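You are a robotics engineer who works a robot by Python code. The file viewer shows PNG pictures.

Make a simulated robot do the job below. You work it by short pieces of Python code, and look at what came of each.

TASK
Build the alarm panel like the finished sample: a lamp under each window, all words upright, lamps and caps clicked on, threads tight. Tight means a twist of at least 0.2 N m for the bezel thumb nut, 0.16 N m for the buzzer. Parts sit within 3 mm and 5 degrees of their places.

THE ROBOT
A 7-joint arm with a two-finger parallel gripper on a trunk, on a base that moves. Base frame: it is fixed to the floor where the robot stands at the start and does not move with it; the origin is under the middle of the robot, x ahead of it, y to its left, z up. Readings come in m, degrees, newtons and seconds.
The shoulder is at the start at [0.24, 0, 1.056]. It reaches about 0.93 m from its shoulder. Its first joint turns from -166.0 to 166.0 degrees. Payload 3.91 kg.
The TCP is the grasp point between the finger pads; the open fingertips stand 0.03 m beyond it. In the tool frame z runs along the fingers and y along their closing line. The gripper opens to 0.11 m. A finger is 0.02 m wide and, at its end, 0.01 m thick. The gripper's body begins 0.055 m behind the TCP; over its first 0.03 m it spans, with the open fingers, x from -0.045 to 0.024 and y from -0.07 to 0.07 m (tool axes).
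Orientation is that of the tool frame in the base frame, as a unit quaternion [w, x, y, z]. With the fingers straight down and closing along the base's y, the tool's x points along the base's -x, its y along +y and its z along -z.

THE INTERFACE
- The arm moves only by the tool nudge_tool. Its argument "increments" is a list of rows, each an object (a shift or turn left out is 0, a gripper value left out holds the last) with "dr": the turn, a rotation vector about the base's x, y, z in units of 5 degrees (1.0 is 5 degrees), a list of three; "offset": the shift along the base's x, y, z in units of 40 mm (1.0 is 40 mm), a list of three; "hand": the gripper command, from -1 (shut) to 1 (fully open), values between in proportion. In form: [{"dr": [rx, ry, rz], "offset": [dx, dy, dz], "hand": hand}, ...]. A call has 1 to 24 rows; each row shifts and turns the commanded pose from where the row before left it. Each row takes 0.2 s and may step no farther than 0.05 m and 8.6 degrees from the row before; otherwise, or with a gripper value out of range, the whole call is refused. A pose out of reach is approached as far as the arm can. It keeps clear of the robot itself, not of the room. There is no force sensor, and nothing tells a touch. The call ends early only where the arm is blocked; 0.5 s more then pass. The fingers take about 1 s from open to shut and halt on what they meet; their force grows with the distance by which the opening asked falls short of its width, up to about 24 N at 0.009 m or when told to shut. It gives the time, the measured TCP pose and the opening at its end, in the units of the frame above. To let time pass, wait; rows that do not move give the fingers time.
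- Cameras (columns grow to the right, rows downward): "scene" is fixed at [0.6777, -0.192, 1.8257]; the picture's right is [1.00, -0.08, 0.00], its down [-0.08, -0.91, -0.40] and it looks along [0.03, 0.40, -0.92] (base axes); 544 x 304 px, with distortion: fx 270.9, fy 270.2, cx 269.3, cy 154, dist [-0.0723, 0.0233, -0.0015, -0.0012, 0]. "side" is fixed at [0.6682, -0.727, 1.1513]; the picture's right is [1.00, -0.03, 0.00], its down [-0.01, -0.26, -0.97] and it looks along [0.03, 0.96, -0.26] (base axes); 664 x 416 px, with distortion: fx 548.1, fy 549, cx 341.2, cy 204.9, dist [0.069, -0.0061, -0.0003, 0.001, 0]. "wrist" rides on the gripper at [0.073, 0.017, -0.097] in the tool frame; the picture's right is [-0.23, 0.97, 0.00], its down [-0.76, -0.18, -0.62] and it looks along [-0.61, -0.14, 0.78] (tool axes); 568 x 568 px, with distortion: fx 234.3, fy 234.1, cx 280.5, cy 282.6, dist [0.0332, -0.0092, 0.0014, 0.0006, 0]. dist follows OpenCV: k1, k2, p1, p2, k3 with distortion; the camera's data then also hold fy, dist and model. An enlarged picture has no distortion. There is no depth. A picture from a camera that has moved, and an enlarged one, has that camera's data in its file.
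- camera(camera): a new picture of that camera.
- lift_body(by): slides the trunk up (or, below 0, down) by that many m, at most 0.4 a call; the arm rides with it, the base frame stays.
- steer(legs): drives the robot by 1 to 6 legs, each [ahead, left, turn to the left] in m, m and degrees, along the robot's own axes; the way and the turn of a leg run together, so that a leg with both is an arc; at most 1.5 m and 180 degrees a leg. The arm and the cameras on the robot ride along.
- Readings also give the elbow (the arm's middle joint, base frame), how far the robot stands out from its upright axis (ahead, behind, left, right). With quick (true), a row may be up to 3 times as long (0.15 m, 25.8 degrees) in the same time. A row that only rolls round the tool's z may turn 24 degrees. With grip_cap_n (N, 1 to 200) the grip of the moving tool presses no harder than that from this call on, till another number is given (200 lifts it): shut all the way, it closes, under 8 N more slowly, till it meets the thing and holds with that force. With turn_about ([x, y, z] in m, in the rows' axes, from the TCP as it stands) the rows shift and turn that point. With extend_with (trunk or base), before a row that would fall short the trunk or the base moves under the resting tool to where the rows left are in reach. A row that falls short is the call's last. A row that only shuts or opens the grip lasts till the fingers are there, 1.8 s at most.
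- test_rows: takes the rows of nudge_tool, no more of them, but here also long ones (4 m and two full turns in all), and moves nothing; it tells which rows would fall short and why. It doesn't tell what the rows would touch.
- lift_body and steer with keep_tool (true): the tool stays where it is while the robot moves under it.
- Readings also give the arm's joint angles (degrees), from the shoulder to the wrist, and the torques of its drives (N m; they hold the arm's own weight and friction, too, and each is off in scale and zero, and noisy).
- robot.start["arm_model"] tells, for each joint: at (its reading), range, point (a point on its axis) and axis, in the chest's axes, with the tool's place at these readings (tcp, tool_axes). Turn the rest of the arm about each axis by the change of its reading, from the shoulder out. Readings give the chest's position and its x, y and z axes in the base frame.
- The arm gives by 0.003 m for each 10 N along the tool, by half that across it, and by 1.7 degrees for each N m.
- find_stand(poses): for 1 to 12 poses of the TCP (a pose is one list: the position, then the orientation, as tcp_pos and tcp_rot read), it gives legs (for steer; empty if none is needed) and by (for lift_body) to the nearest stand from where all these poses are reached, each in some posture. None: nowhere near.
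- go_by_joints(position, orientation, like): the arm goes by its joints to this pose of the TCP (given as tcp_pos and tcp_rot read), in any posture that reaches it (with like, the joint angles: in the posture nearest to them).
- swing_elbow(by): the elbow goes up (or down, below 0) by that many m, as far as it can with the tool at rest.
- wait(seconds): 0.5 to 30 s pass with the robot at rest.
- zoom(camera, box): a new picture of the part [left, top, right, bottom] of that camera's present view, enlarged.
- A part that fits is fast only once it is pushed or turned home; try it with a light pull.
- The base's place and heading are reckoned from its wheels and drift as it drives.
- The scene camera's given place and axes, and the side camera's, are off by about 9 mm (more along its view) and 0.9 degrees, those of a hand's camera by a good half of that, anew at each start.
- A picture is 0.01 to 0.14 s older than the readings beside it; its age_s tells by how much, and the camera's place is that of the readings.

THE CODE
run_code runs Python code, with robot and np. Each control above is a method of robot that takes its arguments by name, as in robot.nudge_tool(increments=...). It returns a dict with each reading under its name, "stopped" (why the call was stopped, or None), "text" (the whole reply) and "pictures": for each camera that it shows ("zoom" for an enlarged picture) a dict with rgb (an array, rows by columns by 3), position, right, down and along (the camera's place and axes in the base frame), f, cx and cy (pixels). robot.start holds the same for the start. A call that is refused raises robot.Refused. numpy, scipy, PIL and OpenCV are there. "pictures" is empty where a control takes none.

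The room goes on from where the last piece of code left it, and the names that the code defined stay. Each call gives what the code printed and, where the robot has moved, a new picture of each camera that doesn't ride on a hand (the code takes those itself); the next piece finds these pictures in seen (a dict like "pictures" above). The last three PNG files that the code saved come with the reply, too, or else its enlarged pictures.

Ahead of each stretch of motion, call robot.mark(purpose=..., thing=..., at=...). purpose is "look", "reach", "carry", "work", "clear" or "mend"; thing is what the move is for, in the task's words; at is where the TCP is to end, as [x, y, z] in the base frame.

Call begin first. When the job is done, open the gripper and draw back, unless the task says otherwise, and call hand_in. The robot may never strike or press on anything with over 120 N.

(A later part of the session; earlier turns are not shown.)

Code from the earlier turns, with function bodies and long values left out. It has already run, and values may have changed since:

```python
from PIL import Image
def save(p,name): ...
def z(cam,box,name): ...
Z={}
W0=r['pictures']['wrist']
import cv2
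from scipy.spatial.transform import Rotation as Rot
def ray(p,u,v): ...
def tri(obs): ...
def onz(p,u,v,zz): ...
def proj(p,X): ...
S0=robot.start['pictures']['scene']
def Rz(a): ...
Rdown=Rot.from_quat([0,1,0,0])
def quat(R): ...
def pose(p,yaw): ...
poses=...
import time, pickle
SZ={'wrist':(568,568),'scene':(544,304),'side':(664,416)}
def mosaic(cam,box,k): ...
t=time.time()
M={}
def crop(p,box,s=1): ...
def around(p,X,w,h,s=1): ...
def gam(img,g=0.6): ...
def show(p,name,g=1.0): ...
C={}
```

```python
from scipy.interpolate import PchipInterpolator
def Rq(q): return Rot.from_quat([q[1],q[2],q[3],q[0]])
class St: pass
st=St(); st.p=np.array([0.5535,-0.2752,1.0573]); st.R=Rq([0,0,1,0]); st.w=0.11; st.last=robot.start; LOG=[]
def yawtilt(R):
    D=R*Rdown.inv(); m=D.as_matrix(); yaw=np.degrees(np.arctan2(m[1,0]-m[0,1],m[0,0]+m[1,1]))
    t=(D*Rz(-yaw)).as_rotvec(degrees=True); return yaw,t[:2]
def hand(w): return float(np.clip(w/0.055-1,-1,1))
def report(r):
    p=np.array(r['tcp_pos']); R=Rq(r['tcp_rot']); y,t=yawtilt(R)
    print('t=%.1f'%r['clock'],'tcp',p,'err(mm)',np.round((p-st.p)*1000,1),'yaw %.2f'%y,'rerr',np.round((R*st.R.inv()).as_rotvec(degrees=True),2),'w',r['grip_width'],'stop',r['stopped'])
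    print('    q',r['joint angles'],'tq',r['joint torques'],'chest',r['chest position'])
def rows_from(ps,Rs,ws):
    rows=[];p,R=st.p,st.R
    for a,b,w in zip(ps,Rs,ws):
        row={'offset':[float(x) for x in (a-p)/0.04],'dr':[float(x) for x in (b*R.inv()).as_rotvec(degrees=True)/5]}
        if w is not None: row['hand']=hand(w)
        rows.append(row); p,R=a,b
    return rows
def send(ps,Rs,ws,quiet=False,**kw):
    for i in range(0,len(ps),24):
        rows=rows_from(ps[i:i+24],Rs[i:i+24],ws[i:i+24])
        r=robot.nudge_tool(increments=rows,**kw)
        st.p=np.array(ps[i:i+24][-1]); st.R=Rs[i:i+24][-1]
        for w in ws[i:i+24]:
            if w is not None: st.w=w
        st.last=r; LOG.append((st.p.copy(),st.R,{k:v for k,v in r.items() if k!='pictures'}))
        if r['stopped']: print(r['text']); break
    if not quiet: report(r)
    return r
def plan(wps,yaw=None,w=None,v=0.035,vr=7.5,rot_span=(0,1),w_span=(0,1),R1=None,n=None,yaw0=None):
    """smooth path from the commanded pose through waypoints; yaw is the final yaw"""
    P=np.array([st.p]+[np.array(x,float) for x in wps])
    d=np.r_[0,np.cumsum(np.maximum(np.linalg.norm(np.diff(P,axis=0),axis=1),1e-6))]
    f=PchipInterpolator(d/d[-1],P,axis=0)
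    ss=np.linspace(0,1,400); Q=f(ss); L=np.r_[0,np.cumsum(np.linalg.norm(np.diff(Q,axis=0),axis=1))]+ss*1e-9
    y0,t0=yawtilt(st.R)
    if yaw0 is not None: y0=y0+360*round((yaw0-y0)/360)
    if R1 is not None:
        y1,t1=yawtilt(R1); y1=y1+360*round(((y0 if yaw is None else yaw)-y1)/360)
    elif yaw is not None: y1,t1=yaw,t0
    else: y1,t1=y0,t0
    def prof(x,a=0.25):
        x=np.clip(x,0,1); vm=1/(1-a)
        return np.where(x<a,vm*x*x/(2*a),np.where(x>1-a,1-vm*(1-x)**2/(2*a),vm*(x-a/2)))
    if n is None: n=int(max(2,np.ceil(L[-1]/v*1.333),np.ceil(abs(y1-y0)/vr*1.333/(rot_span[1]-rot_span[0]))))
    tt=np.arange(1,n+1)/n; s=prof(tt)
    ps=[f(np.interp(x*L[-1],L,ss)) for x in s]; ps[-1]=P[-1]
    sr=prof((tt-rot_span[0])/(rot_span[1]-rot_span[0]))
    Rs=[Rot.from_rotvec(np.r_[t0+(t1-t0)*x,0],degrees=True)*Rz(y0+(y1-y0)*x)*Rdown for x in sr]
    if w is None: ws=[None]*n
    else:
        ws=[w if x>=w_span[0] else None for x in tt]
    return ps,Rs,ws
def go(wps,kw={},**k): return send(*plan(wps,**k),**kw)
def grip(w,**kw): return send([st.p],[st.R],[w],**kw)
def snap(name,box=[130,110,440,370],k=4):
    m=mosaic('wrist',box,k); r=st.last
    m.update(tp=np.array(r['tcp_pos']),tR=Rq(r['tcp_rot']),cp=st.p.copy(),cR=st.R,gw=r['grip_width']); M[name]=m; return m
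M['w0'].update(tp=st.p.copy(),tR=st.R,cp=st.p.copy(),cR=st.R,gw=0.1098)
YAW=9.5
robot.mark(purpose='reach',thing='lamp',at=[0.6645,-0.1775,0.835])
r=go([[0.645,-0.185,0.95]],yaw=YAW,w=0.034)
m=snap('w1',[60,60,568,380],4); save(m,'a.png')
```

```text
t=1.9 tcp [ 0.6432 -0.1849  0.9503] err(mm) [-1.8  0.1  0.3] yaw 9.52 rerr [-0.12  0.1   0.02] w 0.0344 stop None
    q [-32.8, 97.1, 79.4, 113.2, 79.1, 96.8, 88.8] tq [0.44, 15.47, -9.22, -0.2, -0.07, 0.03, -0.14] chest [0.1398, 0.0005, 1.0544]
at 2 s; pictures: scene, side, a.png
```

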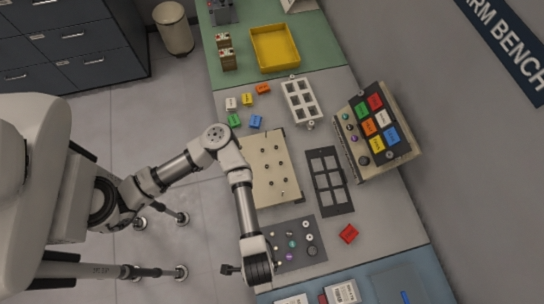

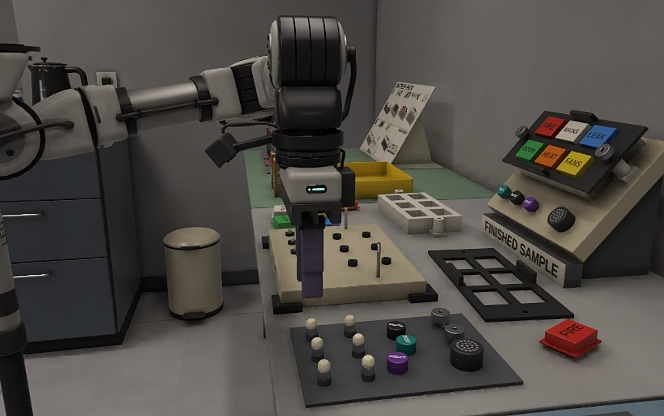

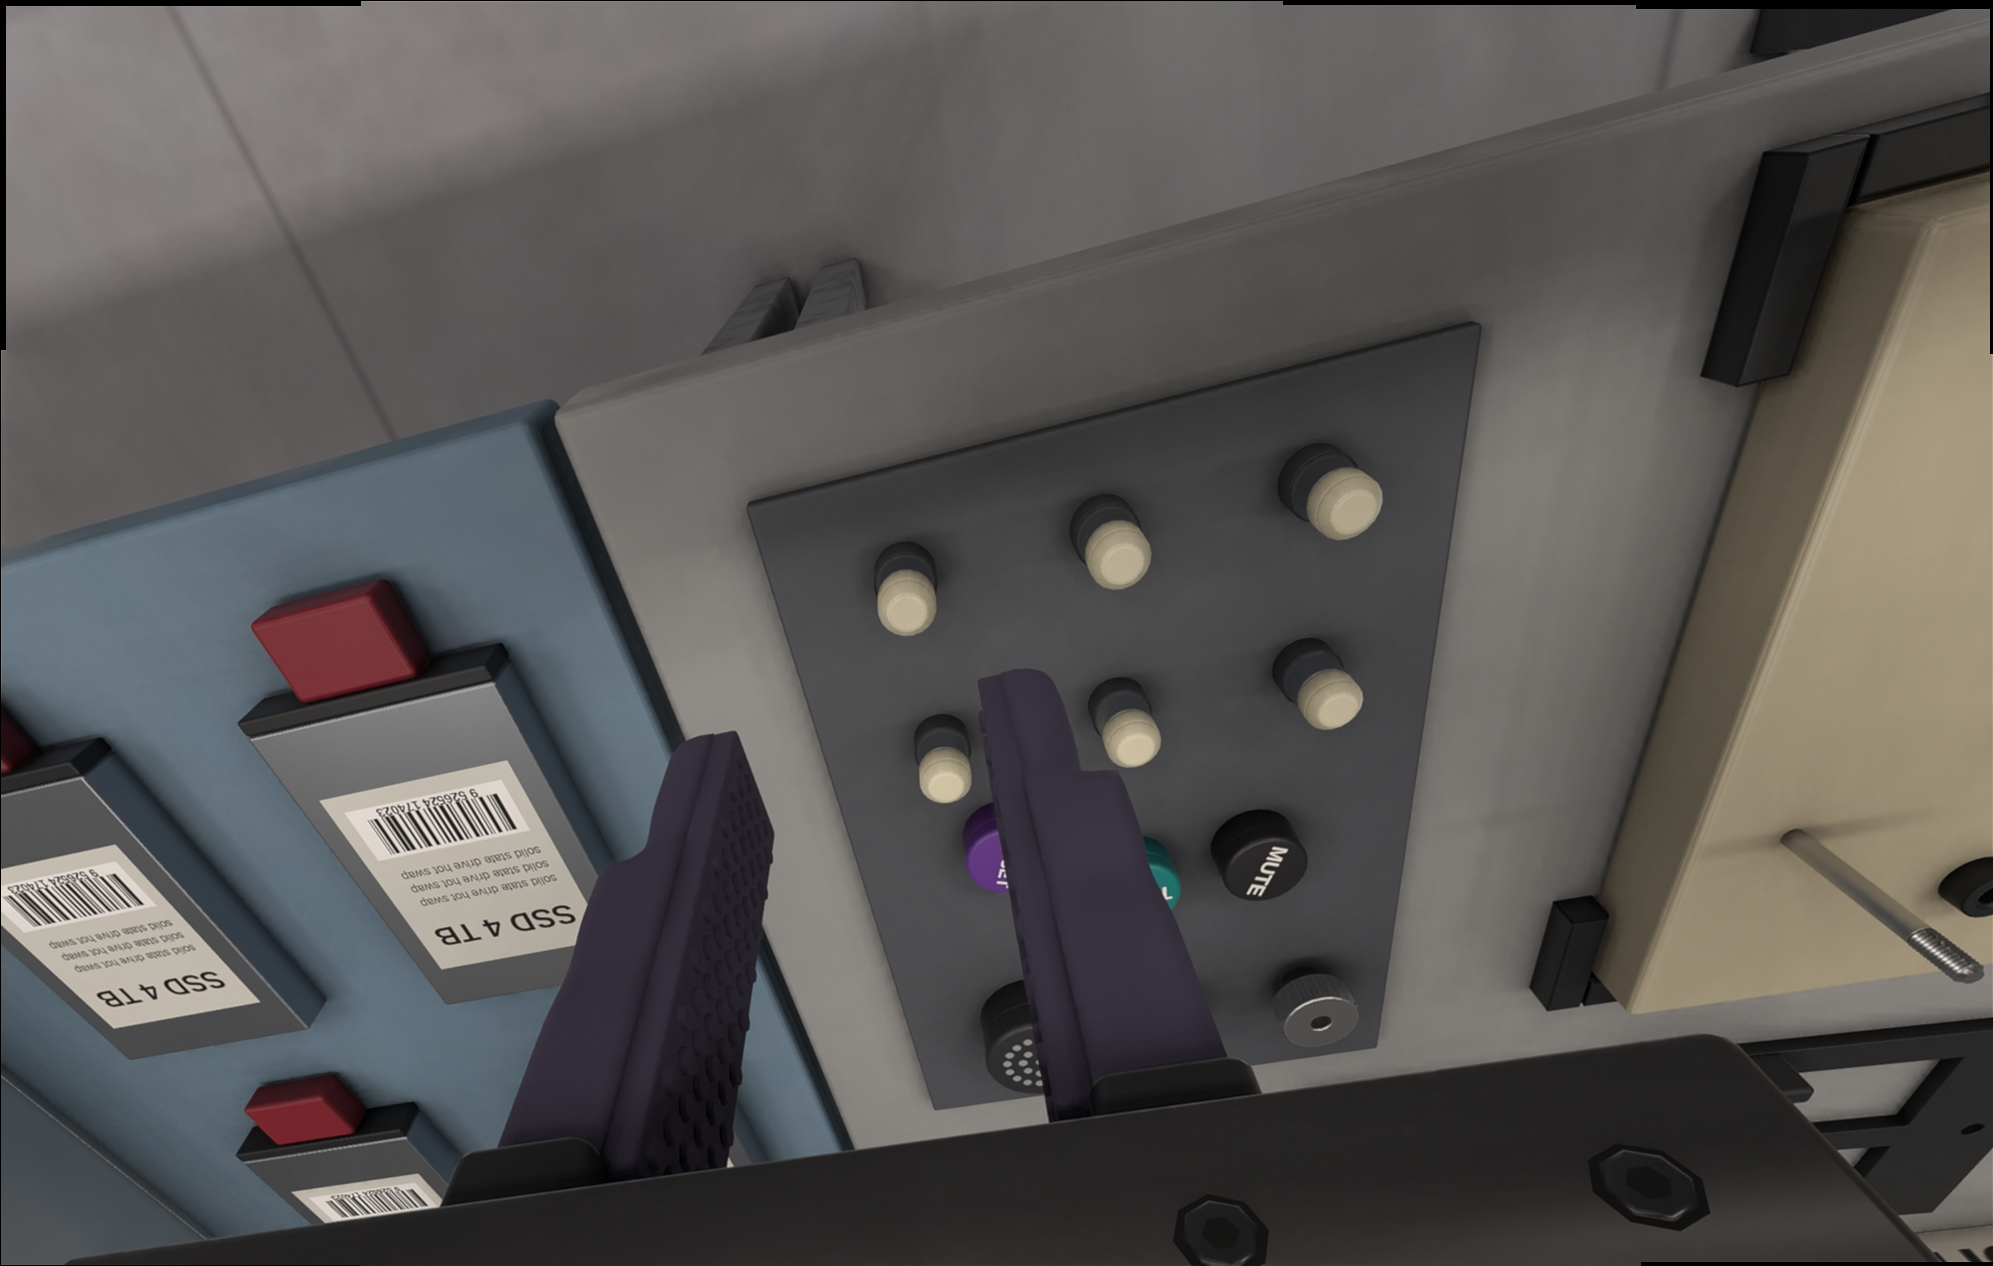

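```python
from scipy.spatial import ConvexHull
from scipy.ndimage import map_coordinates, gaussian_filter
P={}; PRI={}
def par(n,v,s): P[n]=float(v); PRI[n]=(float(v),float(s))
class Rec(dict):
    def __init__(s,d): super().__init__(d); s.used=set()
    def __getitem__(s,k): s.used.add(k); return dict.__getitem__(s,k)
def rv(a): return cv2.Rodrigues(np.array(a,float))[0]
def v3(p,n): return np.array([p[n+'x'],p[n+'y'],p[n+'z']])
def r3(p,n): return rv([p[n+'a'],p[n+'b'],p[n+'c']])
def par6(n,st_,sr):
    for c in 'xyz': par(n+c,0,st_)
    for c in 'abc': par(n+c,0,np.radians(sr))
def axes(m): return np.stack([m['right'],m['down'],m['along']],1)
def orth(A): u,s,vt=np.linalg.svd(A); return u@vt
HE_t=np.array([0.073,0.017,-0.097]); HE_R=orth(M['w0']['tR'].inv().as_matrix()@axes(M['w0']))
par6('he.',0.005,0.6); par6('scene.',0.009,0.9); par6('side.',0.009,0.9)
FIX={c:(np.array(robot.start['pictures'][c]['position']),orth(axes(robot.start['pictures'][c]))) for c in ('scene','side')}
TOOL={}
def addtool(n,tp,tR,sp=0.0006,sr=0.12): TOOL[n]=(np.array(tp),tR.as_matrix()); par6(n+'.',sp,sr)
def toolpose(p,n): t,R=TOOL[n]; return t+v3(p,n+'.'), r3(p,n+'.')@R
def campose(p,m):
    if m['cam']=='wrist':
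        t,R=toolpose(p,m['tool']); return t+R@(HE_t+v3(p,'he.')), R@r3(p,'he.')@HE_R
    c=m.get('key',m['cam']); t,R=FIX[m['cam']]; return t+v3(p,c+'.'), r3(p,c+'.')@R
def pj(p,m,X):
    t,R=campose(p,m); Y=(np.atleast_2d(X)-t)@R
    return np.stack([m['cx']+m['f']*Y[:,0]/Y[:,2],m['cy']+m['f']*Y[:,1]/Y[:,2]],1)
def cal(m):
    t,R=campose(P,m); q=dict(m); q.update(position=t,right=R[:,0],down=R[:,1],along=R[:,2]); return q
def solve(blocks,free=None,it=6,huber=2.0,verbose=True):
    deps=[]
    for b in blocks:
        r=Rec(P); b(r); deps.append([k for k in r.used if (free is None or free(k))])
    names=sorted(set(k for d in deps for k in d)); ix={k:i for i,k in enumerate(names)}
    for _ in range(it):
        H=np.diag([1/PRI[k][1]**2 for k in names]); g=np.array([(P[k]-PRI[k][0])/PRI[k][1]**2 for k in names]); allr=[]
        for b,d in zip(blocks,deps):
            r=b(P); allr.append(r)
            if not d: continue
            J=np.zeros((len(r),len(d)))
            for j,k in enumerate(d):
                o=P[k]; P[k]=o+1e-6; J[:,j]=(b(P)-r)/1e-6; P[k]=o
            w=1/(1+(r/huber)**2) if huber else np.ones(len(r))
            I=[ix[k] for k in d]; H[np.ix_(I,I)]+=J.T@(J*w[:,None]); g[I]+=J.T@(w*r)
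        dx=-np.linalg.solve(H,g)
        for k in names: P[k]+=dx[ix[k]]
    allr=np.concatenate([b(P) for b in blocks])
    SIG.update(dict(zip(names,np.sqrt(np.diag(np.linalg.inv(H))))))
    if verbose: print('n',len(allr),'params',len(names),'median|r| %.2f'%np.median(abs(allr)),'>3: %.3f'%np.mean(abs(allr)>3))
SIG={}
for n in ('w0','w1'): addtool(n,M[n]['tp'],M[n]['tR']); M[n]['tool']=n
M['side0']['tool']='w0'; M['scene0']['tool']='w0'; M['side0']['gw']=M['scene0']['gw']=0.1098
OBS=[(M['w0'],dict(mat_nl=(1077,612),mat_nr=(1565,430),mat_fl=(1198,1016),l5=(1194,665),l1=(1490,560),l2=(1491,683),l6=(1219,769),RESET=(1258,818),buz=(1288,964),s2t=(1979,800),s2b=(1852,726),lab1=(917,798),lab2=(969,914),lab3=(854,949),lab4=(789,841))),
(M['w1'],dict(mat_nl=(748,506),mat_nr=(1481,324),mat_fl=(934,1109),mat_fr=(1377,1047),l5=(906,611),l3=(1120,563),l1=(1352,510),l6=(945,784),l4=(1134,746),l2=(1335,706),MUTE=(1266,871),nut1=(1321,1022),s2t=(1972,972),s2b=(1793,838),lab1=(508,761),lab3=(441,969),lab4=(320,801))),
(M['scene0'],dict(mat_nl=(286,1298),mat_nr=(220,996),mat_fl=(698,1184),mat_fr=(607,896),l1=(271,1039),l2=(354.5,1017),l3=(291,1129),l4=(376.5,1105.5),l5=(312.5,1221),l6=(399.5,1197),MUTE=(456.5,1015),TEST=(476.5,1079.5),RESET=(457.5,1157.5),nut1=(556.5,956),nut2=(581,1038),buz=(599.5,1121),s2t=(419.5,759),s2b=(416,785),s1t=(316.5,393),s1b=(317,432),A1=(295.5,509),B1=(378,490),A2=(321.5,605),B2=(406,585.5),A3=(348.5,707),B3=(435.5,686),sw1=(158,487),bs=(223.5,769),gh1=(475.5,63),gh2=(590,344),bh1=(644,514),bh2=(751,878.5))),
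(C['a'],dict(mat_nr=(59,213),mat_fr=(1087,126),l1=(189,166),l2=(420,147),l3=(224,279),l4=(470,258),l5=(264,411),l6=(528,385),MUTE=(696,196),TEST=(756,279),RESET=(703,383),nut1=(961,115),nut2=(1044,215),buz=(1116,316))),
(C['b'],dict(A1=(659,322),B1=(924,307),A2=(726,432),B2=(1007,415),A3=(801,559),B3=(1104,539),s1t=(741,29),s1b=(740,273),s2t=(1036,397),s2b=(1030,705),sw1=(236,269),bs=(349,620))),
(dict(Z['d5'],cam='side'),dict(gh1=(206,74),gh2=(447,241))),(dict(Z['d6'],cam='side'),dict(bh1=(167,41),bh2=(369,237)))]
allp=set(k for m,o in OBS for k in o)
for k in allp:
    X,e=tri([(m,*o[k]) for m,o in OBS if k in o])
    for c,x in zip('xyz',X): par('pt_'+k+c,x,0.1)
def ptblock(m,k,uv,s=1.0): return lambda p:(pj(p,m,v3(p,'pt_'+k))[0]-uv)/s
PB=[ptblock(m,k,np.array(uv),1.2) for m,o in OBS for k,uv in o.items()]
par('f.hx',0.0102,0.0005); par('f.dy',0.0003,0.0007); par('f.z',0.03,0.0003)
def fingblock(m,tool,gw,sx,sy,uv):
    def b(p):
        t,R=toolpose(p,tool); return (pj(p,m,t+R@np.array([sx*p['f.hx'],sy*(gw/2+p['f.dy']),p['f.z']]))[0]-uv)/2.5
    return b
FB=[fingblock(M['w0'],'w0',0.11,*a) for a in [(1,-1,(499,781)),(-1,-1,(555,877)),(1,1,(1255,622)),(-1,1,(1253,745))]]
FB+=[fingblock(M['w1'],'w1',0.034,*a) for a in [(1,-1,(737,731)),(-1,-1,(774,835)),(1,1,(978,680))]]
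FB+=[fingblock(C['c'],'w0',0.11,*a) for a in [(1,1,(345,578)),(-1,1,(474,578))]]
def same(keys,s): return lambda p:(np.array([p[k] for k in keys])-np.mean([p[k] for k in keys]))/s
CB=[same(['pt_l%dz'%i for i in range(1,7)],0.0002),same(['pt_%sz'%k for k in ('A1','A2','A3','B1','B2','B3')],0.0002),same(['pt_mat_%sz'%k for k in ('nl','nr','fl','fr')],0.0002),same(['pt_s1tz','pt_s2tz'],0.0003),same(['pt_gh1z','pt_gh2z'],0.0003),same(['pt_bh1z','pt_bh2z'],0.0003)]
solve(PB+FB+CB,huber=0,it=4); solve(PB+FB+CB)
def pr6(n): print(n,np.round(v3(P,n)*1000,2),np.round(np.degrees([P[n+c] for c in 'abc']),2),'sig',np.round([SIG.get(n+c,0)*1000 for c in 'xyz'],2),np.round(np.degrees([SIG.get(n+c,0) for c in 'abc']),2))
for n in ('he.','scene.','side.','w0.','w1.'): pr6(n)
for k in sorted(allp): print(k,v3(P,'pt_'+k))
print([np.round(b(P),1) for b in FB],P['f.hx'],P['f.dy'],P['f.z'])
```

```text
n 228 params 141 median|r| 0.22 >3: 0.000
n 228 params 141 median|r| 0.19 >3: 0.004
he. [-0.37  0.64  5.62] [ 0.18 -0.11  0.08] sig [0.49 0.52 0.74] [0.16 0.16 0.18]
scene. [ -6.08  -2.24 -13.84] [0.14 0.04 0.33] sig [5.34 5.74 4.34] [0.34 0.32 0.2 ]
side. [-2.94  7.16 -0.75] [ 0.38 -0.18  0.44] sig [2.07 2.87 1.38] [0.1  0.12 0.2 ]
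w0. [-0.73 -0.36 -0.27] [ 0.01 -0.06  0.  ] sig [0.5  0.53 0.51] [0.1  0.1  0.09]
w1. [0.79 0.35 0.32] [-0.05  0.05  0.01] sig [0.5  0.53 0.51] [0.1  0.1  0.09]
A1 [0.6787 0.2552 0.8365]
A2 [0.6907 0.1859 0.8364]
A3 [0.7024 0.1161 0.8364]
B1 [0.7343 0.2648 0.8365]
B2 [0.746  0.1952 0.8364]
B3 [0.7581 0.1257 0.8364]
MUTE [ 0.7512 -0.0728  0.819 ]
RESET [ 0.7432 -0.1505  0.8189]
TEST [ 0.7591 -0.1093  0.8188]
bh1 [0.9155 0.2477 0.8037]
bh2 [ 0.9432 -0.0033  0.8037]
bs [0.6227 0.082  0.8384]
buz [ 0.8263 -0.1376  0.8256]
gh1 [0.839  0.6139 0.8351]
gh2 [0.8907 0.3652 0.8351]
l1 [ 0.6416 -0.0789  0.8298]
l2 [ 0.691  -0.0707  0.8297]
l3 [ 0.6502 -0.1285  0.8299]
l4 [ 0.6994 -0.12    0.8297]
l5 [ 0.6585 -0.1777  0.8298]
l6 [ 0.7077 -0.1693  0.8297]
lab1 [ 0.7006 -0.2907  0.8172]
lab2 [ 0.2438 -0.24    1.4182]
lab3 [ 0.7782 -0.3375  0.8179]
lab4 [ 0.7113 -0.3504  0.8156]
mat_fl [ 0.881  -0.1748  0.8032]
mat_fr [ 0.8525 -0.0071  0.8031]
mat_nl [ 0.6401 -0.2154  0.8032]
mat_nr [ 0.6117 -0.0481  0.8032]
nut1 [ 0.8141 -0.0439  0.8238]
nut2 [ 0.8223 -0.0916  0.8236]
s1b [0.6972 0.3152 0.8284]
s1t [0.6972 0.3149 0.8838]
s2b [0.7397 0.0659 0.8291]
s2t [0.7394 0.0657 0.8838]
sw1 [0.5897 0.2757 0.842 ]
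[array([ 0.3, -0.4]), array([0.2, 0.1]), array([-0.2, -0.4]), array([-0.5, -0.7]), array([-0.5, -0.3]), array([0.3, 0.1]), array([-0.3, -0.3]), array([ 1.6, -0.6]), array([ 0.5, -0.8])] 0.009806180996743576 0.0009654171907523558 0.029965666546876234
at 2 s; pictures: none, as the robot has not moved
```

```python
OBS[0][1].pop('lab2'); PB=[ptblock(m,k,np.array(uv),1.2) for m,o in OBS for k,uv in o.items()]
r=go([[0.6593,-0.1779,0.870]])
m=snap('w2',[110,60,568,380],4); addtool('w2',m['tp'],m['tR']); m['tool']='w2'; save(m,'a.png')
def zoomat(cam,X,k=6,name=None):
    p=robot.camera(camera=cam)['pictures'][cam]; W,H=SZ[cam]
    base=dict(p); 
    if cam!='wrist':
        t,R=campose(P,{'cam':cam}); base.update(position=t,right=R[:,0],down=R[:,1],along=R[:,2])
    u,v=proj(base,X)[0]; w,h=W/k,H/k
    l=int(round(np.clip(u-w/2,0,W-w))); t=int(round(np.clip(v-h/2,0,H-h)))
    q=dict(robot.zoom(camera=cam,box=[l,t,min(W,int(round(l+w))),min(H,int(round(t+h)))])['pictures']['zoom']); q['cam']=cam; q['gw']=st.last['grip_width']
    if name: M[name]=q
    return q
q=zoomat('side',[0.6585,-0.1777,0.835],6,'sd2'); q['tool']='w2'; show(q,'b.png',0.7)
```

```text
t=3.1 tcp [ 0.6575 -0.1776  0.8702] err(mm) [-1.8  0.3  0.2] yaw 9.52 rerr [-0.01  0.11  0.02] w 0.0344 stop None
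    q [-33.7, 91.6, 88.0, 113.4, 87.6, 91.1, 90.8] tq [-0.22, 15.69, -9.75, 0.45, 0.1, -0.17, -0.12] chest [0.1398, 0.0005, 1.0544]
at 3 s; pictures: scene, side, a.png, b.png
```

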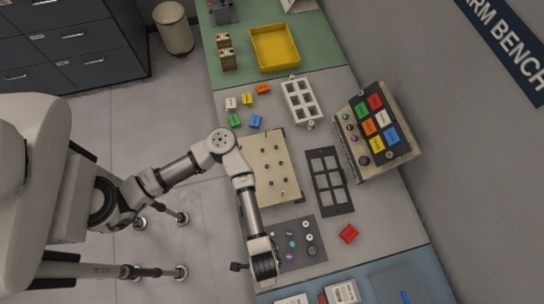

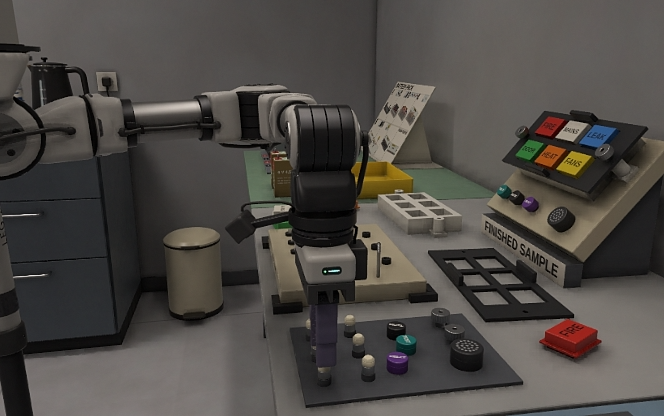

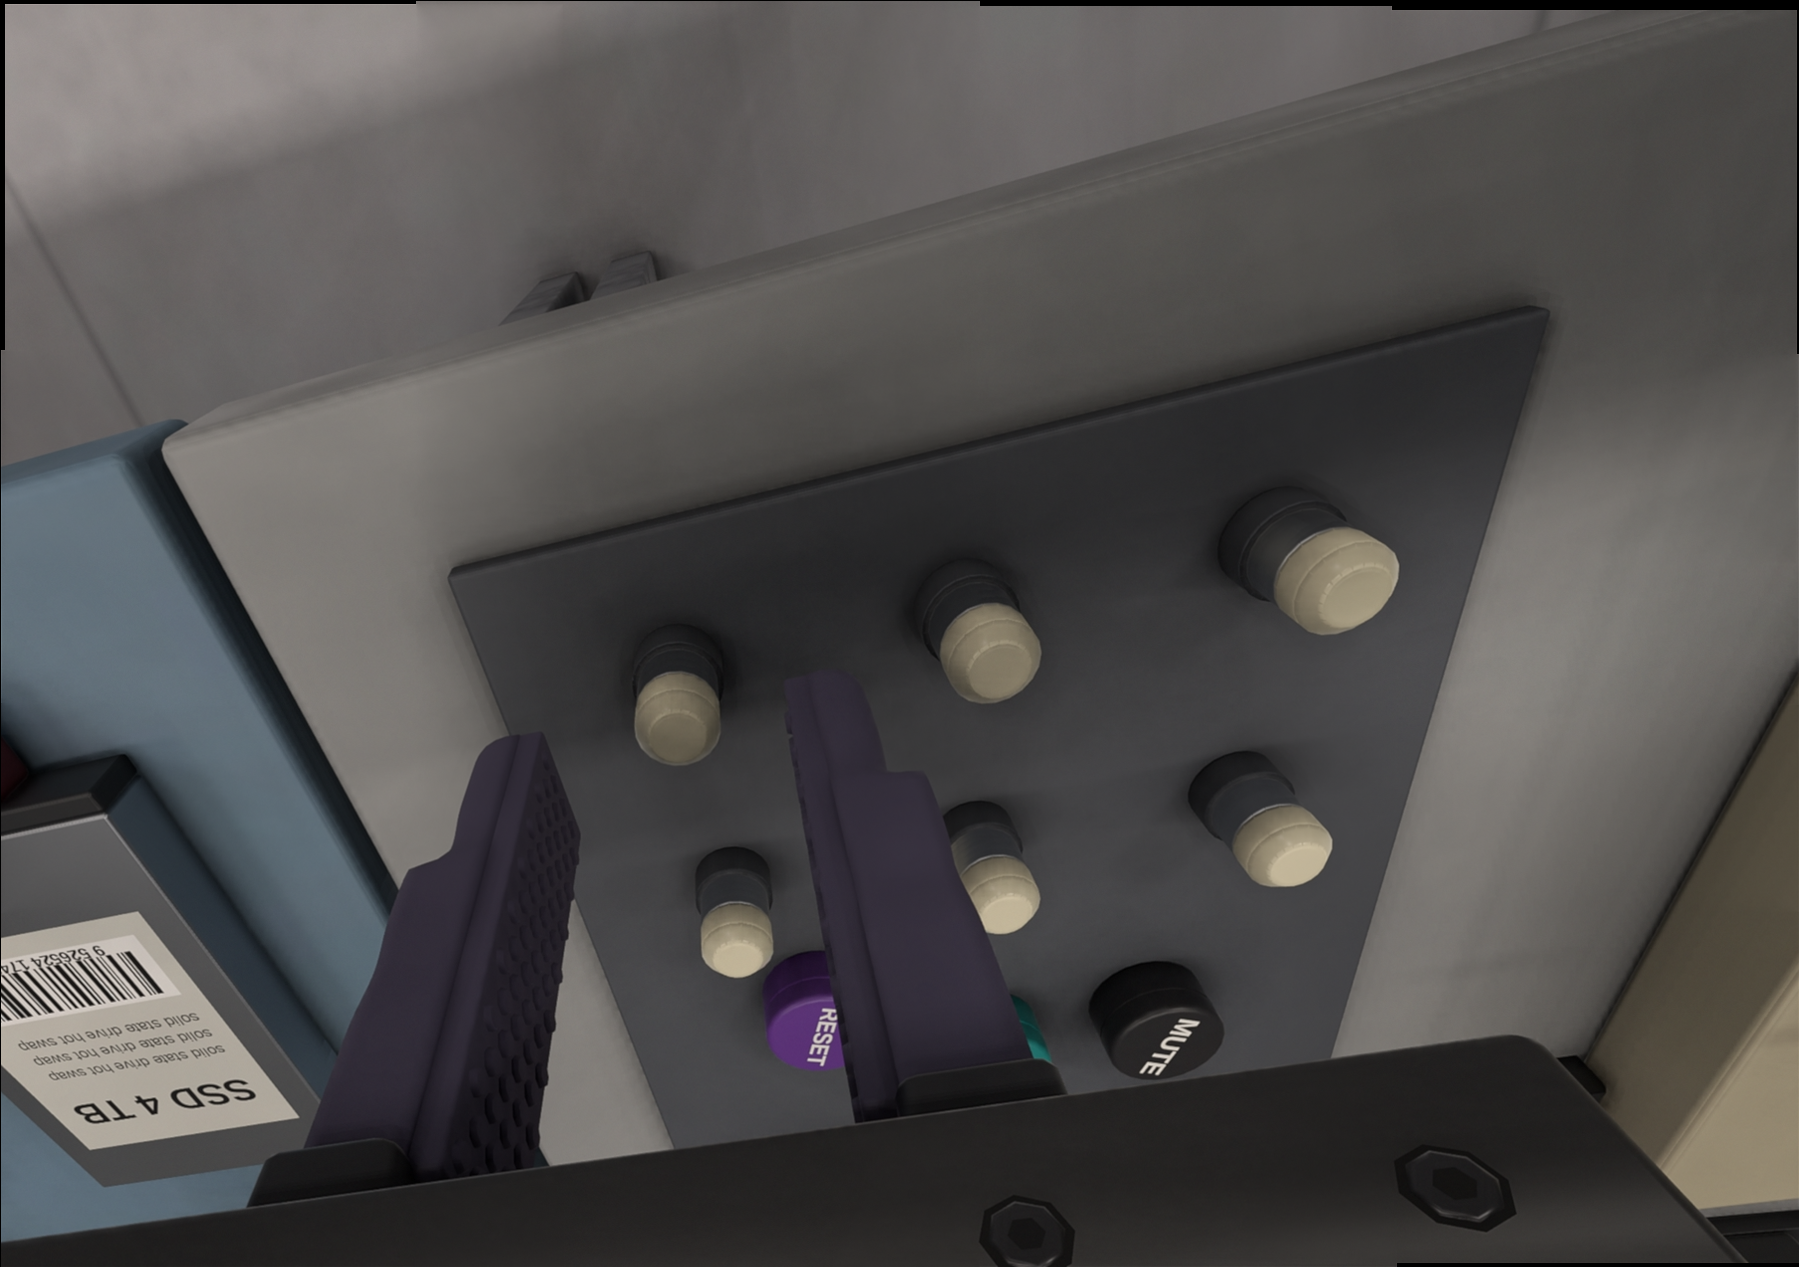

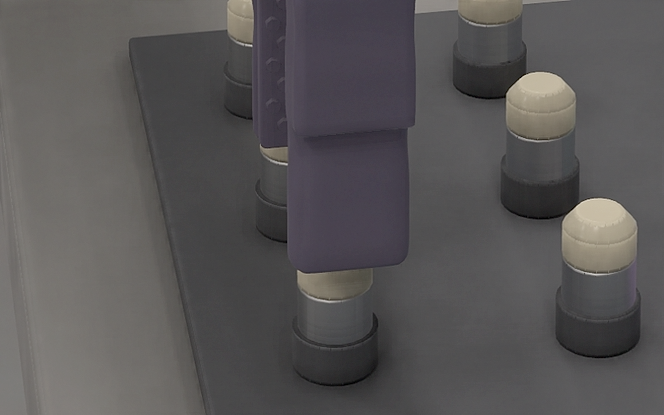

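```python
NA=48; ANG=np.arange(NA)*2*np.pi/NA; CS=np.stack([np.cos(ANG),np.sin(ANG)],1)
def RZ(a): c,s=np.cos(a),np.sin(a); return np.array([[c,-s,0],[s,c,0],[0,0,1.]])
def rev(fn,sil=True,rims=(),err=0.05,occ=True,off=None):
    def pts(p):
        X=np.concatenate([np.c_[CS*r,np.full(NA,zz)] for r,zz in fn(p)])
        return X if off is None else X+off(p)
    return dict(pts=pts,sil=sil,edges=[(k*NA+i,k*NA+(i+1)%NA) for k in rims for i in range(NA)],err=err,occ=occ)
SQ=np.array([[-1,-1],[1,-1],[1,1],[-1,1.]])
def box(fn,sil=False,edges='top',err=0.1,occ=True):
    def pts(p):
        cx,cy,hx,hy,z0,z1=fn(p); q=SQ*[hx,hy]+[cx,cy]; return np.r_[np.c_[q,np.full(4,z0)],np.c_[q,np.full(4,z1)]]
    E=[]
    if 'top' in edges: E+=[(4+i,4+(i+1)%4) for i in range(4)]
    if 'vert' in edges: E+=[(i,i+4) for i in range(4)]
    if 'bot' in edges: E+=[(i,(i+1)%4) for i in range(4)]
    return dict(pts=pts,sil=sil,edges=E,err=err,occ=occ)
def wpts(p,o,pt): t,R=o['pose'](p); return pt['pts'](p)@R.T+t
def boxpts(x0,x1,y0,y1,z0,z1): return np.array([[x,y,zz] for x in (x0,x1) for y in (y0,y1) for zz in (z0,z1)])
def hand_occ(m):
    if 'tool' not in m: return []
    t,R=toolpose(P,m['tool']); h=m['gw']/2; L=[]
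    for s in (-1,1):
        L+=[boxpts(-.0105,.0105,s*(h+0.0005),s*(h+.0115),0,.030),boxpts(-.0105,.0105,s*(h+0.0005),s*(h+.0185),-.045,.009),boxpts(-.012,.015,s*h,s*(h+.022),-.06,-.04)]
    if m['cam']!='wrist': L+=[boxpts(-.047,.026,-.07,.07,-.11,-.053),boxpts(-.05,.05,-.06,.06,-.26,-.1),boxpts(.03,.125,-.01,.05,-.16,-.09)]
    return [x@R.T+t for x in L]
def hidden(c,X,eq,infl,short):
    d=X-c; Ln=np.linalg.norm(d,axis=1); a=eq[:,:3]@c+eq[:,3]-infl; b=d@eq[:,:3].T
    with np.errstate(all='ignore'): t=-a/b
    t0=np.where(b<0,t,-np.inf).max(1); t1=np.where(b>=0,t,np.inf).min(1)
    return (t0<t1)&(t0<1-short/Ln)&(t1>0)
def samples(m,only=None,step=5):
    c,Rc=campose(P,m); H,W=m['rgb'].shape[:2]; out=[]
    occ=[(None,ConvexHull(x).equations) for x in hand_occ(m)]; parts=[]
    for n,o in m['scn'].items():
        for pt in o['parts']:
            X=wpts(P,o,pt)
            if (((X-c)@Rc)[:,2]<0.01).any(): continue
            U=pj(P,m,X)
            if U[:,0].max()<0 or U[:,0].min()>W or U[:,1].max()<0 or U[:,1].min()>H: continue
            if pt['occ']: occ.append((id(pt),n,ConvexHull(X).equations))
            if only is None or only(n): parts.append((n,o,pt,X,U))
    for n,o,pt,X,U in parts:
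        E=list(pt['edges'])
        if pt['sil']: h=ConvexHull(U).vertices; E+=list(zip(h,np.roll(h,-1)))
        E=list({tuple(sorted(e)) for e in E})
        I=[];J=[];Lm=[]
        for i,j in E:
            L=np.linalg.norm(U[i]-U[j]); k=int(np.clip(round(L/step),1,40))
            for lam in (np.arange(k)+.5)/k: I.append(i);J.append(j);Lm.append(lam)
        if not I: continue
        I,J,Lm=np.array(I),np.array(J),np.array(Lm)[:,None]
        Y=X[I]*(1-Lm)+X[J]*Lm; V=pj(P,m,Y); T=U[J]-U[I]; T/=np.linalg.norm(T,axis=1)[:,None]+1e-9; N=np.c_[T[:,1],-T[:,0]]
        ok=(V[:,0]>14)&(V[:,0]<W-14)&(V[:,1]>14)&(V[:,1]<H-14)
        if m['cam']=='wrist':
            w2=M['w2']; a=(V[:,0]-m['cx'])/m['f']*w2['f']+w2['cx']; b=(V[:,1]-m['cy'])/m['f']*w2['f']+w2['cy']
            ok&=b<np.maximum(1233-0.1378*a,1020+(a-1560)*0.85)
        for oc in occ:
            if oc[0] is None: ok&=~hidden(c,Y,oc[1],0.0008,0.0)
            elif oc[1]==n: ok&=~hidden(c,Y,oc[2],-0.00015,0.0005)
            else:
                inside=(Y@oc[2][:,:3].T+oc[2][:,3]).max(1)<0.0007
                ok&=~np.where(inside,hidden(c,Y,oc[2],-0.0005,0.001),hidden(c,Y,oc[2],0.0005,0.001))
        if 'mask' in m: ok&=m['mask'](V)
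        if ok.sum()>=4: out.append(dict(n=n,o=o,pt=pt,I=I[ok],J=J[ok],L=Lm[ok],V=V[ok],N=N[ok],sc=m['f']/np.mean(((Y-c)@Rc)[:,2])/1000))
    return out
def edgeblocks(m,R=4,only=None,thr=2.0):
    if 'g' not in m: m['g']=cv2.GaussianBlur(m['rgb'].astype(np.float32),(0,0),0.7)
    B=[]; m['S']=[]
    for s in samples(m,only):
        ds=np.arange(-R-1,R+1.01,0.5); N=s['N']; T=np.c_[-N[:,1],N[:,0]]
        Q=s['V'][:,None,None,:]+ds[None,:,None,None]*N[:,None,None,:]+np.array([-1.5,0,1.5])[None,None,:,None]*T[:,None,None,:]
        I=np.stack([map_coordinates(m['g'][...,c],[Q[...,1],Q[...,0]],order=1,mode='nearest').mean(2) for c in range(3)],-1)
        G=np.sqrt((np.gradient(I,0.5,axis=1)**2).mean(-1))
        pk=np.zeros_like(G,bool); pk[:,1:-1]=(G[:,1:-1]>=G[:,2:])&(G[:,1:-1]>G[:,:-2])
        sc=np.where(pk,G*np.exp(-.5*(ds/(0.7*R))**2),0); k=np.clip(sc.argmax(1),1,len(ds)-2); ar=np.arange(len(k))
        g0,g1,g2=G[ar,k-1],G[ar,k],G[ar,k+1]; d=ds[k]+0.25*(g0-g2)/np.minimum(g0-2*g1+g2,-1e-6)
        ok=(sc.max(1)>0)&(g1>thr)&(abs(d)<=R)
        if ok.sum()<4: continue
        e=dict(s); e.update({k_:s[k_][ok] for k_ in 'IJLVN'}); e['E']=e['V']+d[ok,None]*e['N']; e['d']=d[ok]
        e['sg']=np.hypot(0.3+1.0/g1[ok],s['pt']['err']*s['sc']); e['k']=np.sqrt(max(1,ok.sum()/12)); m['S'].append(e)
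        def b(p,e=e):
            X=wpts(p,e['o'],e['pt']); Y=X[e['I']]*(1-e['L'])+X[e['J']]*e['L']
            r=((pj(p,m,Y)-e['E'])*e['N']).sum(1)/e['sg']
            return np.sign(r)*np.sqrt(4*np.log1p(r*r/4))/e['k']
        B.append(b)
    m['B']=B; return B
def overlay(m,name,bx=None,s=1,g=0.65,only=None):
    q=m if bx is None else crop(m,bx,s); img=gam(q['rgb'],g).copy()
    for e in samples(m,only):
        V=(e['V']-[m['cx'],m['cy']])*q['f']/m['f']+[q['cx'],q['cy']]
        for u,v in V: cv2.circle(img,(int(round(u*16)),int(round(v*16))),10,(0,255,0),-1,cv2.LINE_AA,4)
    Image.fromarray(img).save(name)
def stats(m):
    D={}
    for e in m['S']: D.setdefault(e['n'],[]).extend(abs(e['d']))
    print({k:(len(v),round(float(np.median(v)),2)) for k,v in D.items()})
# ---- model
I3=np.eye(3); SCN={}
par('zt',0.800,0.003); par('mat.h',0.003,0.0003); par('mat.x',0.7463,0.01); par('mat.y',-0.1113,0.01); par('mat.t',np.radians(9.65),0.02); par('mat.hx',0.122,0.003); par('mat.hy',0.085,0.003)
zm=lambda p:p['zt']+p['mat.h']
SCN['mat']=dict(pose=lambda p:(np.array([p['mat.x'],p['mat.y'],p['zt']]),RZ(p['mat.t'])),parts=[box(lambda p:(0,0,p['mat.hx'],p['mat.hy'],0,p['mat.h']),sil=True,edges='',err=0.25)])
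for k,v in dict(r=.008,h=.008).items(): par('hold.'+k,v,0.001)
for k,v in dict(rb=.00675,hb=.009,r=.007,h1=.0155,rt=.0042,h=.019).items(): par('lamp.'+k,v,0.001)
def onmat(n,dz=lambda p:0): return lambda p:(np.array([p[n+'.x'],p[n+'.y'],zm(p)+dz(p)]),I3)
def lamp_parts(): return [rev(lambda p:[(p['lamp.rb'],0),(p['lamp.rb'],p['lamp.hb'])],err=0.15),rev(lambda p:[(p['lamp.r'],p['lamp.hb']),(p['lamp.r'],p['lamp.h1']),(p['lamp.rt'],p['lamp.h'])],err=0.07)]
for i in range(1,7):
    n='l%d'%i; par(n+'.x',P['pt_'+n+'x'],0.01); par(n+'.y',P['pt_'+n+'y'],0.01)
    SCN['h%d'%i]=dict(pose=onmat(n),parts=[rev(lambda p:[(p['hold.r'],0),(p['hold.r'],p['hold.h'])],err=0.1)])
    SCN[n]=dict(pose=onmat(n,lambda p:p['hold.h']),parts=lamp_parts())
for k,v in dict(r=.012,h=.016).items(): par('cap.'+k,v,0.001)
for k,v in dict(r=.018,h=.0225).items(): par('bz.'+k,v,0.001)
for k,v in dict(r=.012,h=.0205,h1=.009,rs=.007,rh=.0032).items(): par('nut.'+k,v,0.001)
def rounded(r,h,b,b0=0.0005): return [(r-b0,0),(r,b0),(r,h-b),(r-.29*b,h-.29*b),(r-b,h)]
cap_parts=lambda:[rev(lambda p:rounded(p['cap.r'],p['cap.h'],0.0015),err=0.08)]
buz_parts=lambda:[rev(lambda p:rounded(p['bz.r'],p['bz.h'],0.002),err=0.1)]
nut_parts=lambda:[rev(lambda p:[(p['nut.r'],p['nut.h1']),(p['nut.r'],p['nut.h'])],err=0.12),rev(lambda p:[(p['nut.rs'],0),(p['nut.rs'],p['nut.h1'])],err=0.2),rev(lambda p:[(p['nut.rh'],p['nut.h'])],sil=False,rims=[0],occ=False,err=0.1)]
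for n,f in dict(MUTE=cap_parts,TEST=cap_parts,RESET=cap_parts,buz=buz_parts,nut1=nut_parts,nut2=nut_parts).items():
    par(n+'.x',P['pt_'+n+'x'],0.01); par(n+'.y',P['pt_'+n+'y'],0.01); SCN[n]=dict(pose=onmat(n),parts=f())
par('pan.x',0.7183,0.01); par('pan.y',0.1905,0.01); par('pan.t',np.radians(9.67),0.02); par('pan.h',0.0285,0.002)
for k,v in dict(du=.0281,dv=.0705,st=.1264,swu=-.1125,swv=.1055,swp=.044,bsu=-.1125,bsv=-.091).items(): par('pan.'+k,v,0.003)
for k,v in dict(r=.008,h=.008).items(): par('sock.'+k,v,0.001)
for k,v in dict(r=.003,h=.0552).items(): par('stud.'+k,v,0.001)
for k,v in dict(r=.009,h=.005,rs=.003,hs=.0135).items(): par('sw.'+k,v,0.001)
for k,v in dict(r=.004,h=.01).items(): par('bs.'+k,v,0.001)
def panpose(p): return np.array([p['pan.x'],p['pan.y'],p['zt']+p['pan.h']]),RZ(p['pan.t'])
def onpan(f):
    def g(p): t,R=panpose(p); return t+R@np.array(f(p),float),R
    return g
LOC={}
for a,su in (('A',-1),('B',1)):
    for i,sv in ((1,1),(2,0),(3,-1)):
        LOC[a+str(i)]=lambda p,su=su,sv=sv:(su*p['pan.du'],sv*p['pan.dv'],0)
        SCN[a+str(i)]=dict(pose=onpan(LOC[a+str(i)]),parts=[rev(lambda p:[(p['sock.r'],0),(p['sock.r'],p['sock.h'])],err=0.04)])
for n,s in (('s1',1),('s2',-1)):
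    LOC[n]=lambda p,s=s:(0,s*p['pan.st'],0)
    SCN[n]=dict(pose=onpan(LOC[n]),parts=[rev(lambda p:[(p['stud.r'],0),(p['stud.r'],p['stud.h']-0.0015),(p['stud.r']-0.0012,p['stud.h'])],err=0.1)])
for i in range(3):
    n='sw%d'%(i+1); LOC[n]=lambda p,i=i:(p['pan.swu'],p['pan.swv']-i*p['pan.swp'],0)
    SCN[n]=dict(pose=onpan(LOC[n]),parts=[rev(lambda p:[(p['sw.r'],0),(p['sw.r'],p['sw.h'])],err=0.04),rev(lambda p:[(p['sw.rs'],p['sw.h']),(p['sw.rs'],p['sw.hs']-0.0015),(p['sw.rs']-0.0012,p['sw.hs'])],err=0.15)])
LOC['bs']=lambda p:(p['pan.bsu'],p['pan.bsv'],0)
SCN['bs']=dict(pose=onpan(LOC['bs']),parts=[rev(lambda p:[(p['bs.r'],0),(p['bs.r'],p['bs.h']-0.001),(p['bs.r']-0.001,p['bs.h'])],err=0.15)])
for k in ('sw1','bs'):
    t,R=panpose(P); print(k,R.T@(v3(P,'pt_'+k)-t))
for k in ('w0','w1','w2','sd2','side0','scene0'): M[k]['scn']=dict(SCN)
M['scene0']['mask']=lambda V:~((V[:,0]<212)&(V[:,1]>535)&(V[:,1]<990))
u,v=proj(cal(M['side0']),[0.73,0.0,0.82])[0]
overlay(M['side0'],'a.png',[u-600,v-650,u+750,v+600]); overlay(M['w2'],'b.png',[400,400,1500,1150])
```

```text
sw1 [-0.1124  0.1055  0.0135]
bs [-0.1125 -0.0909  0.0099]
at 3 s; pictures: a.png, b.png
```

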